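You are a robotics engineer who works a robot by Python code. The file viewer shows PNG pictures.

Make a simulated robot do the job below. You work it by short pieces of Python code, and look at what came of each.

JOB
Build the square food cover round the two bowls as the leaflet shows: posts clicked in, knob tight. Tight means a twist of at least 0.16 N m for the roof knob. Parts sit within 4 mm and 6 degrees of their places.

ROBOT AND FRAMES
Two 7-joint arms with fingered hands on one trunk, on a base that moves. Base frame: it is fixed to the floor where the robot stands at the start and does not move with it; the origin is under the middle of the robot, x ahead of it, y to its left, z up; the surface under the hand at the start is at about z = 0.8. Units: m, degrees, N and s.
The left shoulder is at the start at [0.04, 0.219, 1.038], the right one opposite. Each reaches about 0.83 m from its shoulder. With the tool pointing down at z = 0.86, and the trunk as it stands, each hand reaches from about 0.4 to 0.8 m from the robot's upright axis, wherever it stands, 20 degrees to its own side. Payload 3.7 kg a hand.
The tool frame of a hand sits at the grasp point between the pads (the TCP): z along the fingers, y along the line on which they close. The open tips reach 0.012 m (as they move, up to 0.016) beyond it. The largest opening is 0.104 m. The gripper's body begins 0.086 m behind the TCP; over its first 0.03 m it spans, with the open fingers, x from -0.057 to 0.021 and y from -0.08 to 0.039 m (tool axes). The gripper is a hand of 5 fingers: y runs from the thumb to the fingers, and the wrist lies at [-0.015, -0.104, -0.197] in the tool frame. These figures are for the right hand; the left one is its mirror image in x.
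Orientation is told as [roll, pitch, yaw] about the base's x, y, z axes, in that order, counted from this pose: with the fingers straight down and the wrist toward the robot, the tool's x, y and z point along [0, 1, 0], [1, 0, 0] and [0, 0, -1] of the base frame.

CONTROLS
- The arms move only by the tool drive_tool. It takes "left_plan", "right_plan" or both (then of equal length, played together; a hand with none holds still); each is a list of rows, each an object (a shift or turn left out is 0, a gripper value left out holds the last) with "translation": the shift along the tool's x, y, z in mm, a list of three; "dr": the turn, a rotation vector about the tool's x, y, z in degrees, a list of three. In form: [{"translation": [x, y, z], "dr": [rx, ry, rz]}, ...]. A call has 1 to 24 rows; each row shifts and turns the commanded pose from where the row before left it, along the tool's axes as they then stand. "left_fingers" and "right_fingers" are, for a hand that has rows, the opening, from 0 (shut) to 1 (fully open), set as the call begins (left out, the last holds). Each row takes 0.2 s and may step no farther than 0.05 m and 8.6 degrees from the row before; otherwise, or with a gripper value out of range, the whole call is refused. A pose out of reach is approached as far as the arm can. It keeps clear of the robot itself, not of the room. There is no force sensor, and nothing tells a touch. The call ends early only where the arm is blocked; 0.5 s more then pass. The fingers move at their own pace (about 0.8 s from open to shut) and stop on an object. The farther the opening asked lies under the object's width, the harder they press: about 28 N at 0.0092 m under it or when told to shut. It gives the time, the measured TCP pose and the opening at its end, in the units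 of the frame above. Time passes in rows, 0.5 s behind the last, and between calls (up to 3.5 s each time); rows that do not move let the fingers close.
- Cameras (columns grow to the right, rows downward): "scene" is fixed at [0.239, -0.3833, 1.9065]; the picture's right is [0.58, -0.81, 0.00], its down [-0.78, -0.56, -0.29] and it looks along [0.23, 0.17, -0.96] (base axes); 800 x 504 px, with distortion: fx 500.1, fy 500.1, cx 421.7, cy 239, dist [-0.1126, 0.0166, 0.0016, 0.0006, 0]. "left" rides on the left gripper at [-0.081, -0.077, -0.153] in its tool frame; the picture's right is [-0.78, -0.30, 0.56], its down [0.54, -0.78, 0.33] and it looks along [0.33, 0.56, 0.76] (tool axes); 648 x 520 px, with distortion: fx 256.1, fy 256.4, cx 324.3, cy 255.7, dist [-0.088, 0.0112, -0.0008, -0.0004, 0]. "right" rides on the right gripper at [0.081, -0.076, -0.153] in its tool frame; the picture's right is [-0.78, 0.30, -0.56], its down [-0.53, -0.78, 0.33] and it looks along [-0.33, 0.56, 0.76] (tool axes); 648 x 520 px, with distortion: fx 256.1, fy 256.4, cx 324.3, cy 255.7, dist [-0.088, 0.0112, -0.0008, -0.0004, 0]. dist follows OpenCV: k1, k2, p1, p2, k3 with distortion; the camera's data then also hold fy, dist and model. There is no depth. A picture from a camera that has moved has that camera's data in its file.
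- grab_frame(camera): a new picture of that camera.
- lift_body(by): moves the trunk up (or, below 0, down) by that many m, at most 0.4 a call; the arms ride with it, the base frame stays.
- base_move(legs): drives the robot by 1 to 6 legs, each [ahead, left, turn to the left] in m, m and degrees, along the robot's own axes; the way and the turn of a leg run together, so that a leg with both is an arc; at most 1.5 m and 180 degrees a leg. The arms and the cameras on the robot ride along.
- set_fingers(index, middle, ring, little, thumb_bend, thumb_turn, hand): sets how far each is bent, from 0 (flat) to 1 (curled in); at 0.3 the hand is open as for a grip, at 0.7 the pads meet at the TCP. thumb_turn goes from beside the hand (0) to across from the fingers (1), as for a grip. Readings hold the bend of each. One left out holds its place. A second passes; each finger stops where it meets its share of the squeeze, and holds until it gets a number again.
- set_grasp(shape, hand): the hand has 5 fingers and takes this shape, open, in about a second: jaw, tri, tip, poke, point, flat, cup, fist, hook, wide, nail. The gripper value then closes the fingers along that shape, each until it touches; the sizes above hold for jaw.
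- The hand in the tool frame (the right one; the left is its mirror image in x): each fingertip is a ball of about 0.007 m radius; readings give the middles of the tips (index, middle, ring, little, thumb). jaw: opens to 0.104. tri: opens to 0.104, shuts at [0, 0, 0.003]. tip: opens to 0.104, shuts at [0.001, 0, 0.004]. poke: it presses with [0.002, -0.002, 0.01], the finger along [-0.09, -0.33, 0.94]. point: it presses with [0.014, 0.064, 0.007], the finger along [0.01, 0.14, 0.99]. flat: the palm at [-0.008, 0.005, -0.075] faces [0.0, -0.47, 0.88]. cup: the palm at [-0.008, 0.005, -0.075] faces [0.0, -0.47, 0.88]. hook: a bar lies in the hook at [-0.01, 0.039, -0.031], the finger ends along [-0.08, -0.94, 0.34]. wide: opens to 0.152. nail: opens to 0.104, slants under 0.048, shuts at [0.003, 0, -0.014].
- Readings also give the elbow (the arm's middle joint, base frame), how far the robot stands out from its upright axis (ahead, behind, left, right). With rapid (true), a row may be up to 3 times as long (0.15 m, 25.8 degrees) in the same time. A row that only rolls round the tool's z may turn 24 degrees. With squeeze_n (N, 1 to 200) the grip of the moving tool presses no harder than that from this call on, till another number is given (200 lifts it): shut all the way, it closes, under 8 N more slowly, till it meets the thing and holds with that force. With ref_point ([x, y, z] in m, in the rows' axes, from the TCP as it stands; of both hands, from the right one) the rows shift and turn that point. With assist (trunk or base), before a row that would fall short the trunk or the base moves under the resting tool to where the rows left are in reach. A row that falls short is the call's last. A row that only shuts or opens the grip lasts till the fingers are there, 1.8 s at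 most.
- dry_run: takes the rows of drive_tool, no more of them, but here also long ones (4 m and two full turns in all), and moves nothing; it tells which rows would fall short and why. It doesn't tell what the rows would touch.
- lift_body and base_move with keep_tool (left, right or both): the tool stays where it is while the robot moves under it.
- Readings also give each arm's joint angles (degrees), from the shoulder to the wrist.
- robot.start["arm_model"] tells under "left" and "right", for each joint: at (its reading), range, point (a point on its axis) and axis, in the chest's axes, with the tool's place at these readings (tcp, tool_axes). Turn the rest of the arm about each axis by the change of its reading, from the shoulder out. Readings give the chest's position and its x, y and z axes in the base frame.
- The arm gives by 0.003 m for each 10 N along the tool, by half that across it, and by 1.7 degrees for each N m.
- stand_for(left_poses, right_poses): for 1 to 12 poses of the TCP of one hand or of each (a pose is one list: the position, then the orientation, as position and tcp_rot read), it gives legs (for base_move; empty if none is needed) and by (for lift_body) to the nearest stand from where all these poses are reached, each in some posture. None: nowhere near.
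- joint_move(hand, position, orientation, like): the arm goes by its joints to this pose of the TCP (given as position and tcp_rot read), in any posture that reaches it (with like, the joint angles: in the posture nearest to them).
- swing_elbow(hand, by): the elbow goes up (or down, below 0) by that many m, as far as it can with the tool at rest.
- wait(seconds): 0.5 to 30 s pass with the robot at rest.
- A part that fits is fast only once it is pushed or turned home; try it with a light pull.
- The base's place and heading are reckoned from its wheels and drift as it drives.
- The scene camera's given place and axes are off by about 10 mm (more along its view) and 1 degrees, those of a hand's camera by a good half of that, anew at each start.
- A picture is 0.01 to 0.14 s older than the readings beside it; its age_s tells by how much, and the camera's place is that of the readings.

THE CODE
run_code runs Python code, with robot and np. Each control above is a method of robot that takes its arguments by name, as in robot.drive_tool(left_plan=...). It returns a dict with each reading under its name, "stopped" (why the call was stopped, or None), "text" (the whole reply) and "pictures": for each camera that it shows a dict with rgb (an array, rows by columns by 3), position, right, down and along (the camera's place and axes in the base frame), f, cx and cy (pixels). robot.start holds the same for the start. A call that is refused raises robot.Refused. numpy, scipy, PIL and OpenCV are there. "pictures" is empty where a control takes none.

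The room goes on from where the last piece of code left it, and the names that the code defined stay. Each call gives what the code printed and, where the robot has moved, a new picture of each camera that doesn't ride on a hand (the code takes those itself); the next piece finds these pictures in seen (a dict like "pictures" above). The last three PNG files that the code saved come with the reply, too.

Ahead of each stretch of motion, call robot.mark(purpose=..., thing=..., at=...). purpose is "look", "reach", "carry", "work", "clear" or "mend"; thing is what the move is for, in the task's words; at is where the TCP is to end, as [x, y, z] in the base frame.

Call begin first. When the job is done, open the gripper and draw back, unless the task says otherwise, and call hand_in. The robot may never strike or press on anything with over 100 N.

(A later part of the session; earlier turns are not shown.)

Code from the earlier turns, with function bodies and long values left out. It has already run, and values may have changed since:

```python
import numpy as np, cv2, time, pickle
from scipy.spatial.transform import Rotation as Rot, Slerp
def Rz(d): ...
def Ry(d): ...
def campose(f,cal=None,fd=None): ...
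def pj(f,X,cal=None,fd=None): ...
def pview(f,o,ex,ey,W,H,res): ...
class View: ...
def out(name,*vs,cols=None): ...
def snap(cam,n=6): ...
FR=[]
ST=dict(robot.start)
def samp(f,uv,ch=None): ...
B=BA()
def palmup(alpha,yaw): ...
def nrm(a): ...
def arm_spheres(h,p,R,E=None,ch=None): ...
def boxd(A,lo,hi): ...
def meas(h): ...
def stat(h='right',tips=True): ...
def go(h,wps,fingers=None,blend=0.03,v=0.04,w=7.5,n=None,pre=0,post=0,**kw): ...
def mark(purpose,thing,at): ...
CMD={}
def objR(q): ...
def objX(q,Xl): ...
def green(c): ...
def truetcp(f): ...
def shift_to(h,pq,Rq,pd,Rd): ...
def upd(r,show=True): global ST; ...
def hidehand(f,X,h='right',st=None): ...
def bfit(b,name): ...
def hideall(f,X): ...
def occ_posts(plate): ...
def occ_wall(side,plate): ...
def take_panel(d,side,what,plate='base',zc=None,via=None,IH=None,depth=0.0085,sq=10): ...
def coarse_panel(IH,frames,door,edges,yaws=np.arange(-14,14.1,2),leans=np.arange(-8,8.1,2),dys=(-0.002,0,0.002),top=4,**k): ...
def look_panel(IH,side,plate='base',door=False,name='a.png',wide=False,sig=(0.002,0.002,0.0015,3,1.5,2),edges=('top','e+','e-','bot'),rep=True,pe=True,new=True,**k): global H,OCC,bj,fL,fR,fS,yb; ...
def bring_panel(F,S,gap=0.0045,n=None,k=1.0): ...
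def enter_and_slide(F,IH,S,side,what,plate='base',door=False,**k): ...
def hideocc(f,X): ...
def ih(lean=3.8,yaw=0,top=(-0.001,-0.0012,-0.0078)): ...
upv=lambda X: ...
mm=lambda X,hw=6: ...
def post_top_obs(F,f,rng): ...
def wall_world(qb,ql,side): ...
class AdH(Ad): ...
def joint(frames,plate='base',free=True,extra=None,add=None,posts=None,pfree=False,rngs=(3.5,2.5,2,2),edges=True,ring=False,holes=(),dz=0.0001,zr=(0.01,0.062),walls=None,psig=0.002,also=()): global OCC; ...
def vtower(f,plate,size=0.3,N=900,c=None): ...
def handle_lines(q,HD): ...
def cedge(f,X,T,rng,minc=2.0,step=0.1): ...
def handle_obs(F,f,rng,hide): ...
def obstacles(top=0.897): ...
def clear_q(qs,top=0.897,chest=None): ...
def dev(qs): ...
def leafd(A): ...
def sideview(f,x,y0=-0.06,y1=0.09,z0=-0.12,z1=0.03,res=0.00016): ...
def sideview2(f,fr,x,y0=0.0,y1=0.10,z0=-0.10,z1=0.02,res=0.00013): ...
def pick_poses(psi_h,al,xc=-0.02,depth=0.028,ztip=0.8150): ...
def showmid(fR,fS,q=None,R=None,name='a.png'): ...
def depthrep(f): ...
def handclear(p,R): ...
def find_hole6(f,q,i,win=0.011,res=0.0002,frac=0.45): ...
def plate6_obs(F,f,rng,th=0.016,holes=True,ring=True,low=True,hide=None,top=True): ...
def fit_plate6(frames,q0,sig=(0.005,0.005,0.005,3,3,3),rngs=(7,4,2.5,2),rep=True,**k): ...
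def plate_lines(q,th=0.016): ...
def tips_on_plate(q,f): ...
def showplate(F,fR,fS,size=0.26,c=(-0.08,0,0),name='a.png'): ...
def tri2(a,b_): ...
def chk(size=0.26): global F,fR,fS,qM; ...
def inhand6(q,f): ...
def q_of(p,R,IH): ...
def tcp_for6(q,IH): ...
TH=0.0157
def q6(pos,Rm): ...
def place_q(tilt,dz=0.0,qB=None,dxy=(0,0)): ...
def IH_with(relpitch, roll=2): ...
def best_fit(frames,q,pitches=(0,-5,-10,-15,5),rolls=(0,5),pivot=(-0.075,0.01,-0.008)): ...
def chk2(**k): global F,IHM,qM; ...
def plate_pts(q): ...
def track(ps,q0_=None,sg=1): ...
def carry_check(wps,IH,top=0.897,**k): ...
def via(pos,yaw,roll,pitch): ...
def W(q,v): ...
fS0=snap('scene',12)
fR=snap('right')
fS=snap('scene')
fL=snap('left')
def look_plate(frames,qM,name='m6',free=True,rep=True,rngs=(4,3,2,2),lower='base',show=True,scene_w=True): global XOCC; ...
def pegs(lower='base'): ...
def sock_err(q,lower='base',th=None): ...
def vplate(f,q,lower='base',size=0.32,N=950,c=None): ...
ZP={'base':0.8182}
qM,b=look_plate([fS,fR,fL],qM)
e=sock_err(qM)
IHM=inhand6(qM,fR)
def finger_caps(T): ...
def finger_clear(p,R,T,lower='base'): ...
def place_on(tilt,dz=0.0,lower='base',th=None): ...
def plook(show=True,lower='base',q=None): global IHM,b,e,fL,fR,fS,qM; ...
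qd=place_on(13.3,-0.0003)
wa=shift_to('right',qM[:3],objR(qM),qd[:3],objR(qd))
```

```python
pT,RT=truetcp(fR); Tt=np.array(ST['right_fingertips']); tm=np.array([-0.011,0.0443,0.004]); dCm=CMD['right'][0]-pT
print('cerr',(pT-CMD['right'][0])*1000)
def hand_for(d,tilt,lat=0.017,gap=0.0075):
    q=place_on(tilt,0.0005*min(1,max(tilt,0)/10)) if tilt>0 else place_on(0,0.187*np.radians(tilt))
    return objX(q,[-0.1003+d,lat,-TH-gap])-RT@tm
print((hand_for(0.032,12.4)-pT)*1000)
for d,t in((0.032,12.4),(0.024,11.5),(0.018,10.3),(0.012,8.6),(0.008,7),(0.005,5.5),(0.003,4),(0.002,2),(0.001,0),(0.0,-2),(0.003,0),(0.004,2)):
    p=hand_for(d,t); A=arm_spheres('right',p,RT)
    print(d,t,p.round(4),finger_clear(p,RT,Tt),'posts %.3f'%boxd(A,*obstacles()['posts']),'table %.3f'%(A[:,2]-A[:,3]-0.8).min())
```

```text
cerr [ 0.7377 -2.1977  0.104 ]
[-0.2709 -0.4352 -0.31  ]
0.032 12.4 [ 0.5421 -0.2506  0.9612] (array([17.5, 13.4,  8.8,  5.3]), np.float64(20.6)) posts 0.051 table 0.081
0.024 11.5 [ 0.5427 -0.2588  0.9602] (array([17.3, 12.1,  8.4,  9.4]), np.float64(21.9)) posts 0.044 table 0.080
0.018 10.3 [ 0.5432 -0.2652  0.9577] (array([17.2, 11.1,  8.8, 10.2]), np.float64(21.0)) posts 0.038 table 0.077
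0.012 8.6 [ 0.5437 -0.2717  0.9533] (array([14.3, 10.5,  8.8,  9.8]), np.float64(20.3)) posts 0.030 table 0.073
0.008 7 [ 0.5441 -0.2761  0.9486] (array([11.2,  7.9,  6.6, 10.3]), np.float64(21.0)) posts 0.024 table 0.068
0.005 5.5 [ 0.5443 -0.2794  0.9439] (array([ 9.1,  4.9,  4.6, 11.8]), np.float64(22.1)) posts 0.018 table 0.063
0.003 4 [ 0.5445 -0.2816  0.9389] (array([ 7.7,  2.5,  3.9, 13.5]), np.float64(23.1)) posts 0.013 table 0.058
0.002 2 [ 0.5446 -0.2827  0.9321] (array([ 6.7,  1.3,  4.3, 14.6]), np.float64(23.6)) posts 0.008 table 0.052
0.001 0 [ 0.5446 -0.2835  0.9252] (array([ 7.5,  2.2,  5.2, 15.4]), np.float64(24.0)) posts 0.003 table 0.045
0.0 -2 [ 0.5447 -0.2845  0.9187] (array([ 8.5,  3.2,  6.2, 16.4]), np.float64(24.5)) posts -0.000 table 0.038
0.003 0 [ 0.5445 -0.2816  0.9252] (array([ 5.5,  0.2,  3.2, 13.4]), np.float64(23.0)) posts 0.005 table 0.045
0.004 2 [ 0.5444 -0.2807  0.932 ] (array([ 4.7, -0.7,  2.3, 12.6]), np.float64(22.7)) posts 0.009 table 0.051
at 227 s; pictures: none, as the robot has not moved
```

```python
Rc_=CMD['right'][1]
mark('carry','middle plate',hand_for(0.001,0)+dCm)
r=go('right',[(hand_for(d,t)+dCm,Rc_,0.005) for d,t in((0.024,11.5),(0.018,10.3),(0.012,8.6),(0.0075,6.8))],blend=0.003)
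plook(q=place_on(6.8,0.0005))
```

```text
right t=229.2 [ 0.5425 -0.2748  0.9479] [67.1, 61.4, -24.6] err mm [-0.9 -0.3  0. ] deg [ 0.21  0.01 -0.02] gap 0.0289 elb [0.1789, -0.4782, 1.0921] q [46, 72, -50, 86, -60, 62, -103] chest [0.0515, 0.0373, 1.1603]
   bend [0.37, 0.43, 0.44, 0.45, 0.89, 0.69] tips [[5.0, 50.4, 3.9], [-11.0, 42.1, 5.5], [-26.6, 41.1, -0.5], [-43.2, 42.3, -11.7], [24.8, 14.1, -9.0]]
plate [ 0.5642 -0.1858  0.9165] [-7.07 -0.42 94.94] sd [0.12 0.12 0.18] base [ 0.5635 -0.1886  0.8182  4.4764]
  right fd [ 0.6 -1.3  1.4] [-0.2   0.23  0.01] obs 61
  left fd [-0.6  0.  -0.1] [ 0.1   0.06 -0.07] obs 135
socket-peg mm {'FL': [0.1, 0.9, 1.7], 'FR': [2.0, 1.6, 23.1], 'NL': [-0.1, -0.6, 2.3], 'NR': [1.2, 1.1, 23.7]}
tips depth,lat,z: [[5.6, 2.9, -21.9], [10.0, 20.5, -21.4], [6.0, 35.8, -26.8], [-3.3, 51.9, -34.2], [-4.7, 2.3, 20.2]]
in hand [ 6.4 19.7 96.2] [25.5 -3.9  9. ] clear (array([11.5,  9.3,  7.1,  9.7]), np.float64(20.6))
at 229 s; pictures: scene, a.png
```

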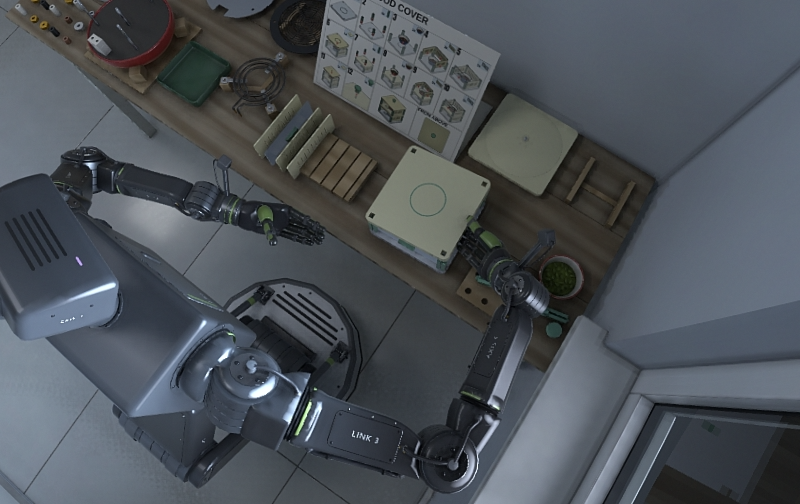

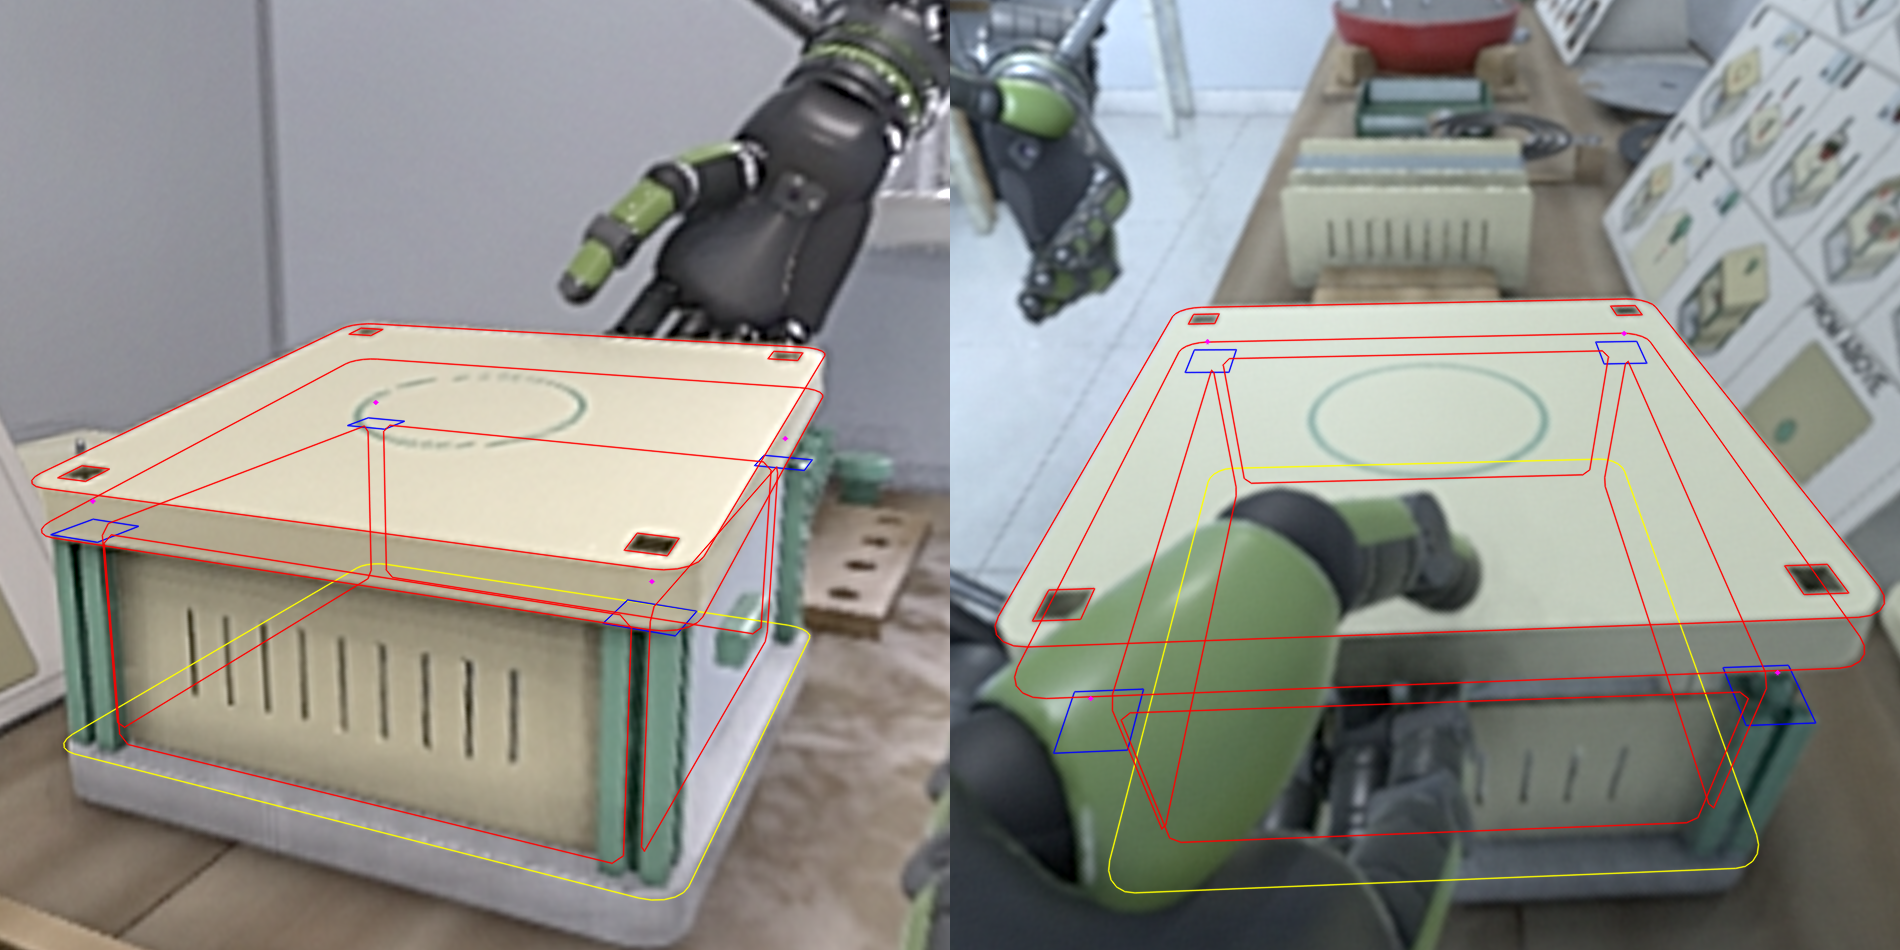

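```python
pT,RT=truetcp(fR); dCm=CMD['right'][0]-pT; tm=np.array([-0.011,0.0432,0.0045])
print((hand_for(0.009,7.07,lat=0.02)-pT)*1000)
r=go('right',[(hand_for(d,t,lat=0.021)+dCm,Rc_,0.004) for d,t in((0.005,5.5),(0.0028,4),(0.0015,2),(0.0005,0),(-0.001,-1.3))],blend=0.002)
plook(q=place_on(0,0))
```

```text
[-1.3883 -0.1058 -1.4831]
right t=231.4 [ 0.5405 -0.2854  0.9182] [67.2, 61.4, -24.5] err mm [-1.3 -0.3 -0.5] deg [ 0.25 -0.01 -0.  ] gap 0.03 elb [0.1785, -0.478, 1.0803] q [42, 71, -50, 83, -58, 61, -108] chest [0.0513, 0.0374, 1.1603]
   bend [0.36, 0.42, 0.44, 0.44, 0.86, 0.72] tips [[5.3, 50.7, 3.8], [-10.8, 43.0, 4.7], [-26.6, 41.1, -0.5], [-43.2, 42.3, -11.7], [27.8, 13.9, -10.2]]
plate [ 0.5637 -0.1889  0.9043] [ 0.04  0.08 94.51] sd [0.14 0.13 0.25] base [ 0.5636 -0.1887  0.8182  4.4342]
  right fd [ 0.4 -1.5  0.3] [-0.19  0.05 -0.01] obs 49
  left fd [-0.2 -0.2 -0.7] [ 0.16  0.03 -0.04] obs 114
socket-peg mm {'FL': [-0.1, 0.0, 0.4], 'FR': [0.5, -0.6, 0.2], 'NL': [-0.3, -0.3, 0.6], 'NR': [-0.2, 0.1, 0.5]}
tips depth,lat,z: [[-4.1, 3.9, -28.7], [-0.6, 21.4, -29.2], [-4.4, 37.1, -33.5], [-14.7, 53.2, -39.8], [-10.2, 1.2, 16.2]]
in hand [ 16.    2.6 100.3] [ 26.7 -10.9   8.8] clear (array([ 7.6,  4.1,  7.9, 18.2]), np.float64(23.0))
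at 231 s; pictures: scene, a.png
```

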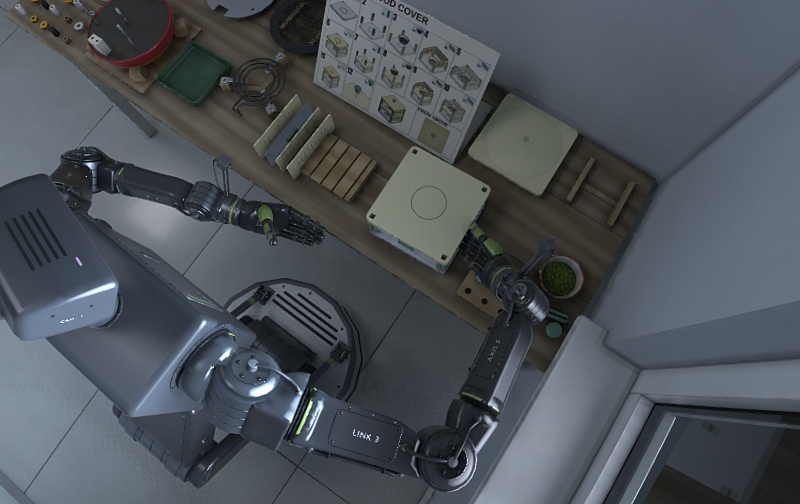

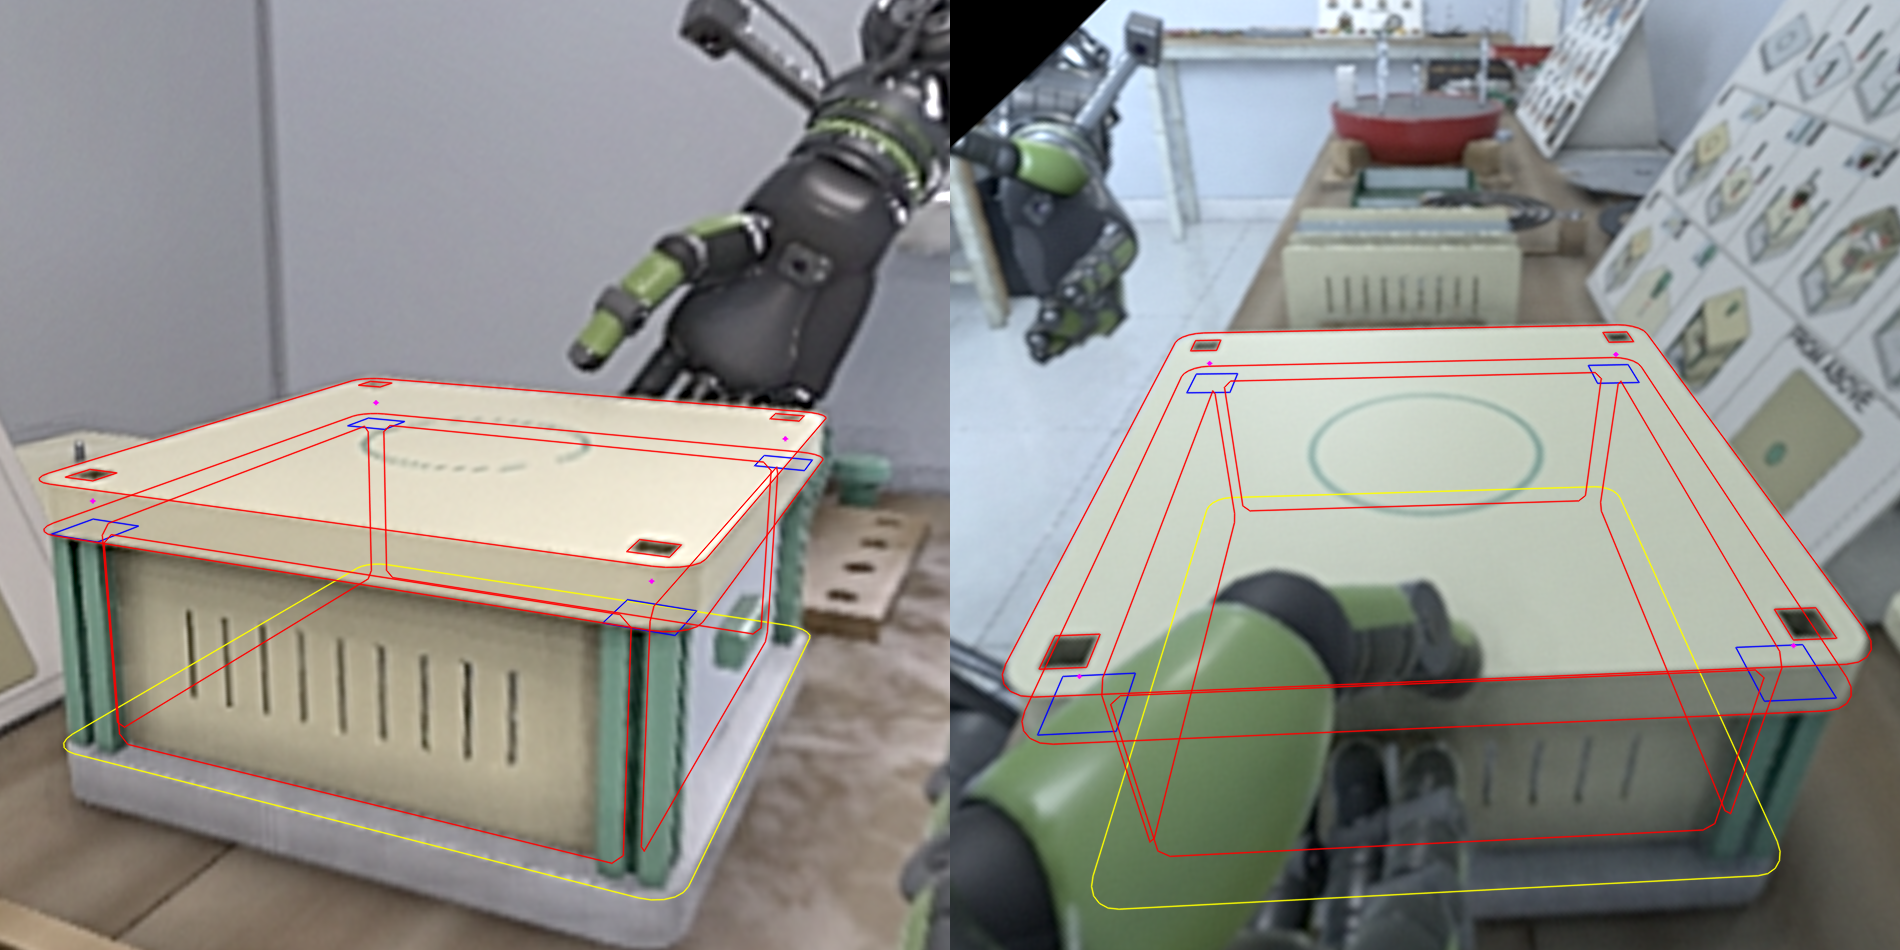

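```python
B.P['mid']=np.array([qM[0],qM[1],0.9042,qM[5]-90]); ZP['mid']=0.9042; TH=0.016
print(B.P['mid'],B.P['base'])
cP=np.array([0.52,-0.46,0.83])
cands=[]
for f in FR[120:]:
    u_=pj(f,np.array([cP+[0,0.08,0],cP,cP-[0,0.09,0]])); H_,W_=f['img'].shape[:2]; pos=campose(f)[0]
    ax=f['Rn'][2]
    vis=[(5<a<W_-5 and 5<c_<H_-5) for a,c_ in u_]
    if f['cam']=='right' and sum(vis)>=2 and nrm(cP-pos)@ax>0.3 and (~hidehand(f,np.array([cP+[0,0.08,0],cP,cP-[0,0.09,0]]))).sum()>=2: cands.append((f['id'],sum(vis),pos.round(2).tolist()))
print(cands)
out('a.png',View(fS0,cP,0.3,950,up=(1,0,0),sharp=1.0),View(FR[269],cP+[0,0.03,0],0.24,950,up=(-1,0,0),sharp=0.7))
```

```text
[ 0.5637 -0.1889  0.9042  4.5059] [ 0.5636 -0.1887  0.8182  4.4342]
[(269, np.int64(2), [0.57, -0.37, 1.11]), (272, np.int64(2), [0.57, -0.37, 1.09]), (275, np.int64(2), [0.57, -0.37, 1.08]), (278, np.int64(2), [0.57, -0.37, 1.08]), (281, np.int64(2), [0.57, -0.4, 1.07]), (284, np.int64(2), [0.57, -0.41, 1.04])]
at 231 s; pictures: a.png
```

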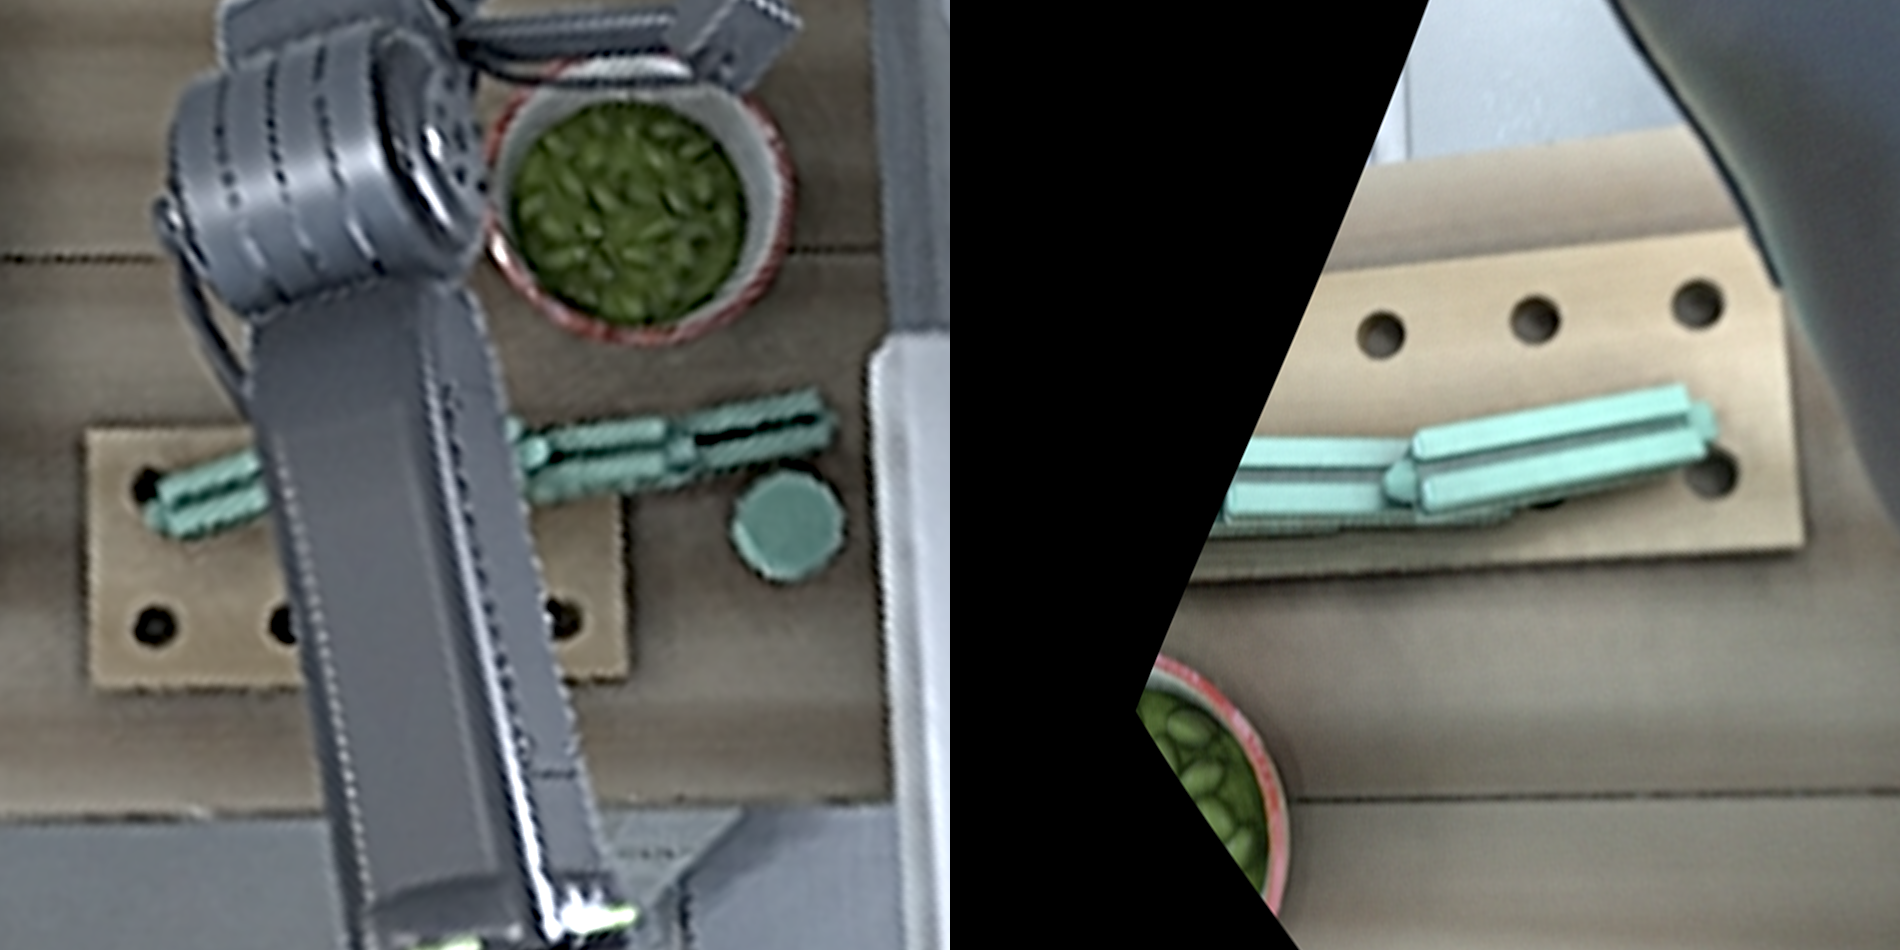

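```python
sc=[]
for f in FR:
    if f['cam']=='scene' and f['id']>100:
        g=green(pview(f,[0.49,-0.58,0.83],[1,0,0],[0,1,0],60,230,0.001)); sc.append((f['id'],int((g>12).sum())))
print(sc)
best=[i for i,n in sc if n>0.93*max(n for i,n in sc)]; print(best)
fSa=dict(FR[best[-1]]); fSa['img']=np.mean([FR[i]['img'] for i in best[-12:]],0).astype(np.float32)
cands=[]
for f in FR[:269]:
    if f['cam']=='scene': continue
    X=np.array([cP+[0,0.08,0],cP,cP-[0,0.09,0]]); u_=pj(f,X); H_,W_=f['img'].shape[:2]; pos=campose(f)[0]
    vis=np.array([(5<a<W_-5 and 5<c_<H_-5) for a,c_ in u_])&((X-pos)@f['Rn'][2]/np.linalg.norm(X-pos,axis=1)>0.45)
    if vis.any():
        g=green(samp(f,u_[None])[0]); 
        if ((g>8)&vis).sum()>=1 and f['id']>40: cands.append((f['id'],f['cam'][0],int(((g>8)&vis).sum()),round(float(np.linalg.norm(pos-cP)),2)))
print(cands)
out('a.png',View(fSa,cP,0.3,950,up=(1,0,0),sharp=1.0),View(FR[284],cP+[0,0.0,0],0.3,950,up=(1,0,0),sharp=0.7))
```

```text
[(102, 2617), (108, 2609), (111, 2953), (114, 2941), (116, 1812), (119, 1542), (122, 1569), (127, 3477), (130, 3393), (133, 3402), (136, 3640), (141, 1457), (144, 1393), (147, 1281), (151, 1281), (154, 1310), (157, 1160), (161, 2880), (164, 2953), (167, 2795), (170, 2806), (173, 2815), (176, 2965), (180, 2772), (183, 2774), (186, 2807), (189, 2865), (193, 3678), (195, 3163), (198, 3042), (201, 3281), (204, 3316), (207, 3701), (210, 2497), (213, 1543), (217, 1420), (220, 1425), (223, 1418), (227, 1495), (229, 1422), (233, 1411), (237, 1580), (240, 1404), (242, 1451), (244, 1442), (246, 1412), (248, 1447), (250, 1472), (252, 1449), (254, 1461), (256, 1380), (258, 1494), (260, 1502), (262, 1494), (264, 1474), (266, 1802), (268, 1826), (270, 1448), (273, 1070), (276, 1013), (279, 989), (282, 1030), (285, 808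)]
[127, 136, 193, 207]
[(44, 'l', 1, 0.65), (46, 'l', 2, 0.65), (47, 'l', 1, 0.65), (48, 'l', 2, 0.65), (49, 'l', 2, 0.65), (50, 'l', 2, 0.65), (51, 'l', 1, 0.65), (53, 'l', 1, 0.65), (55, 'l', 1, 0.65), (58, 'l', 1, 0.65), (59, 'r', 3, 0.26), (61, 'l', 2, 0.65), (62, 'r', 3, 0.28), (63, 'r', 2, 0.25), (64, 'l', 1, 0.65), (66, 'l', 2, 0.65), (69, 'l', 2, 0.65), (71, 'l', 2, 0.65), (73, 'l', 2, 0.65), (74, 'l', 2, 0.65), (75, 'l', 2, 0.65), (77, 'l', 2, 0.65), (79, 'r', 2, 0.23), (80, 'l', 2, 0.65), (82, 'l', 2, 0.65), (85, 'l', 2, 0.65), (87, 'l', 2, 0.65), (88, 'l', 2, 0.65), (89, 'l', 2, 0.65), (90, 'l', 2, 0.65), (92, 'l', 2, 0.65), (94, 'r', 2, 0.22), (95, 'l', 2, 0.65), (97, 'l', 3, 0.65), (98, 'r', 2, 0.34), (100, 'l', 3, 0.65), (101, 'r', 2, 0.33), (103, 'l', 3, 0.65), (104, 'r', 2, 0.33), (105, 'l', 2, 0.65), (106, 'l', 2, 0.65), (107, 'r', 2, 0.33), (109, 'l', 2, 0.65), (110, 'l', 2, 0.65), (112, 'l', 2, 0.65), (113, 'r', 2, 0.32), (115, 'l', 2, 0.65), (117, 'l', 2, 0.65), (120, 'l', 2, 0.65), (123, 'l', 2, 0.65), (125, 'l', 2, 0.65), (128, 'l', 2, 0.65), (129, 'r', 2, 0.39), (131, 'l', 2, 0.65), (132, 'r', 1, 0.39), (134, 'l', 2, 0.65), (135, 'r', 1, 0.39), (137, 'l', 2, 0.65), (139, 'l', 2, 0.65), (142, 'l', 2, 0.65), (143, 'r', 1, 0.29), (145, 'l', 2, 0.65), (146, 'r', 1, 0.29), (148, 'l', 2, 0.65), (149, 'r', 1, 0.28), (150, 'r', 1, 0.28), (152, 'l', 2, 0.65), (153, 'r', 1, 0.28), (155, 'l', 2, 0.65), (156, 'r', 1, 0.27), (158, 'l', 2, 0.65), (159, 'r', 1, 0.21), (162, 'l', 2, 0.65), (165, 'l', 2, 0.65), (168, 'l', 2, 0.65), (171, 'l', 2, 0.65), (174, 'l', 2, 0.65), (177, 'l', 2, 0.65), (181, 'l', 2, 0.65), (184, 'l', 2, 0.65), (187, 'l', 2, 0.65), (190, 'l', 2, 0.65), (194, 'l', 2, 0.65), (196, 'l', 2, 0.65), (197, 'r', 3, 0.45), (199, 'l', 2, 0.65), (200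, 'r', 3, 0.44), (202, 'l', 2, 0.65), (203, 'r', 3, 0.45), (205, 'l', 2, 0.65), (206, 'r', 3, 0.44), (208, 'l', 1, 0.65), (209, 'r', 1, 0.41), (211, 'l', 1, 0.65), (214, 'l', 1, 0.65), (218, 'l', 1, 0.65), (221, 'l', 1, 0.65), (225, 'l', 1, 0.65), (231, 'l', 1, 0.65), (235, 'l', 1, 0.65), (267, 'l', 1, 0.65)]
at 231 s; pictures: a.png
```

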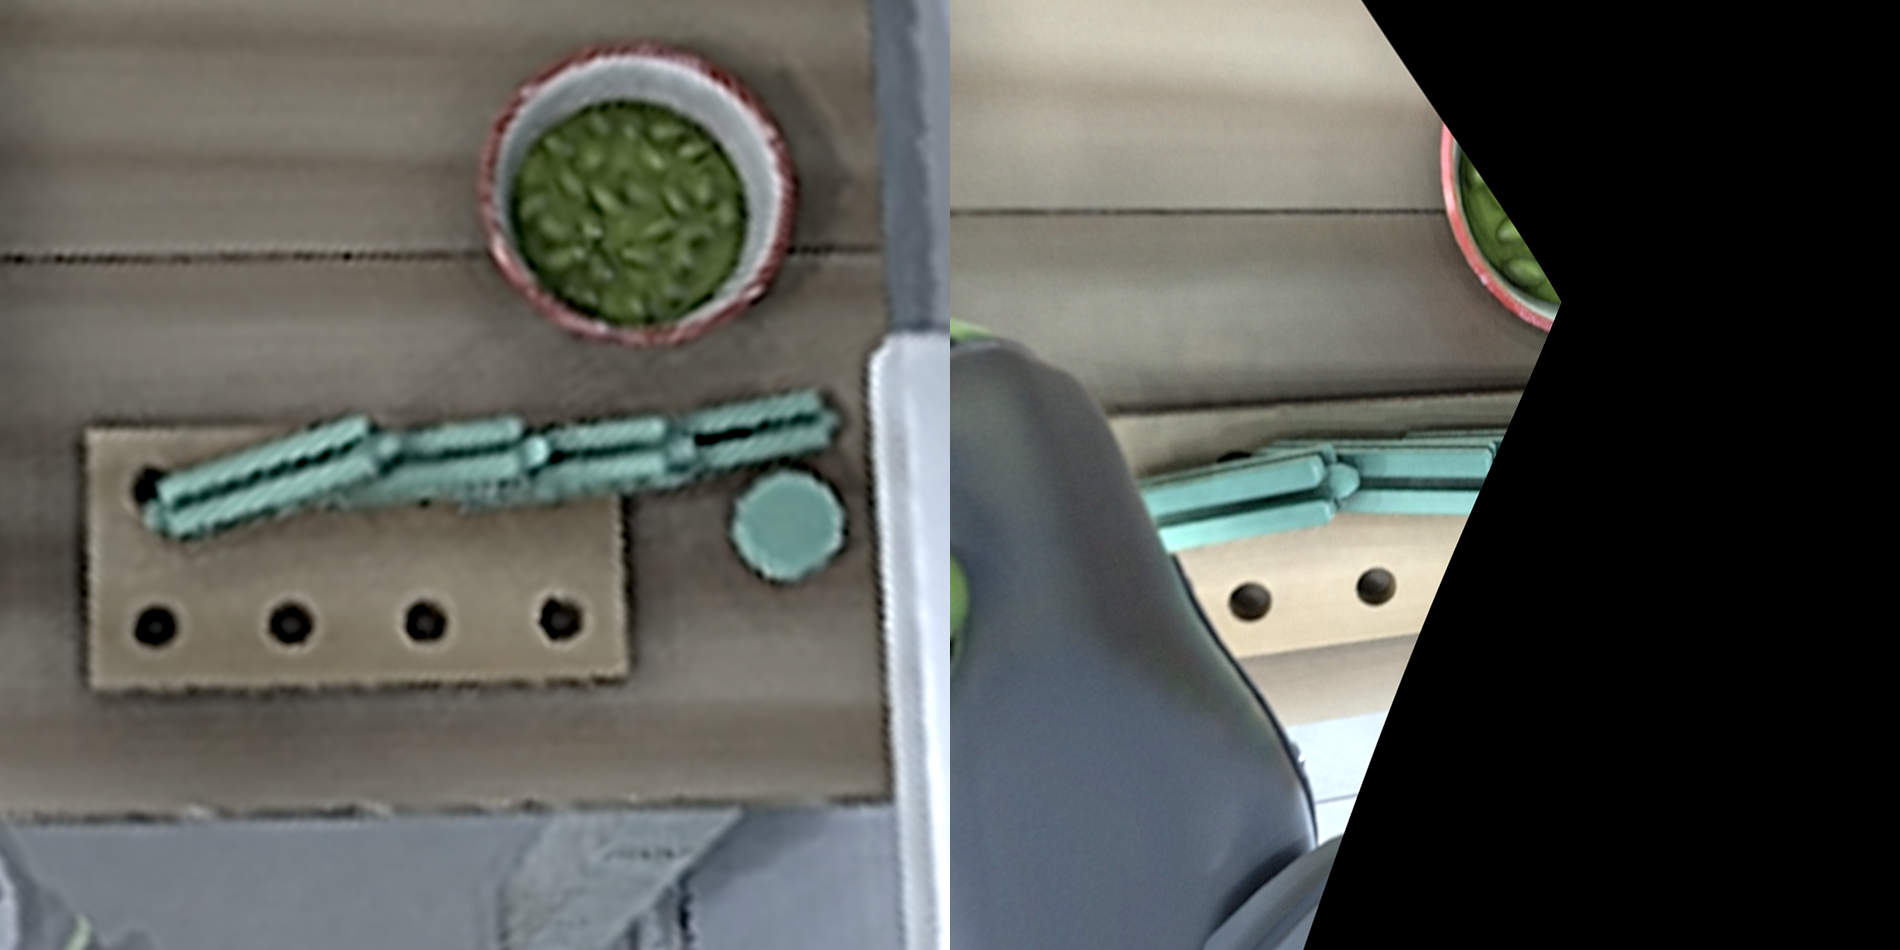

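```python
def grid(v,step=100):
    for k in range(0,v.W,step): cv2.putText(v.a,str(k),(k,12),0,0.4,(255,0,0)); cv2.line(v.a,(k,0),(k,6),(255,0,0),1)
    for k in range(0,v.H,step): cv2.putText(v.a,str(k),(8,k+4),0,0.4,(255,0,0)); cv2.line(v.a,(0,k),(6,k),(255,0,0),1)
    return v
VS={i:grid(View(FR[i],cP,0.28,1000,sharp=0.8,asp=0.6)) for i in (59,62,79,94,203,104)}
for i,v in VS.items(): cv2.putText(v.a,'%d %s'%(i,campose(FR[i])[0].round(2)),(40,580),0,0.6,(255,255,0))
out('a.png',*VS.values(),cols=2)
```

```text
at 231 s; pictures: a.png
```

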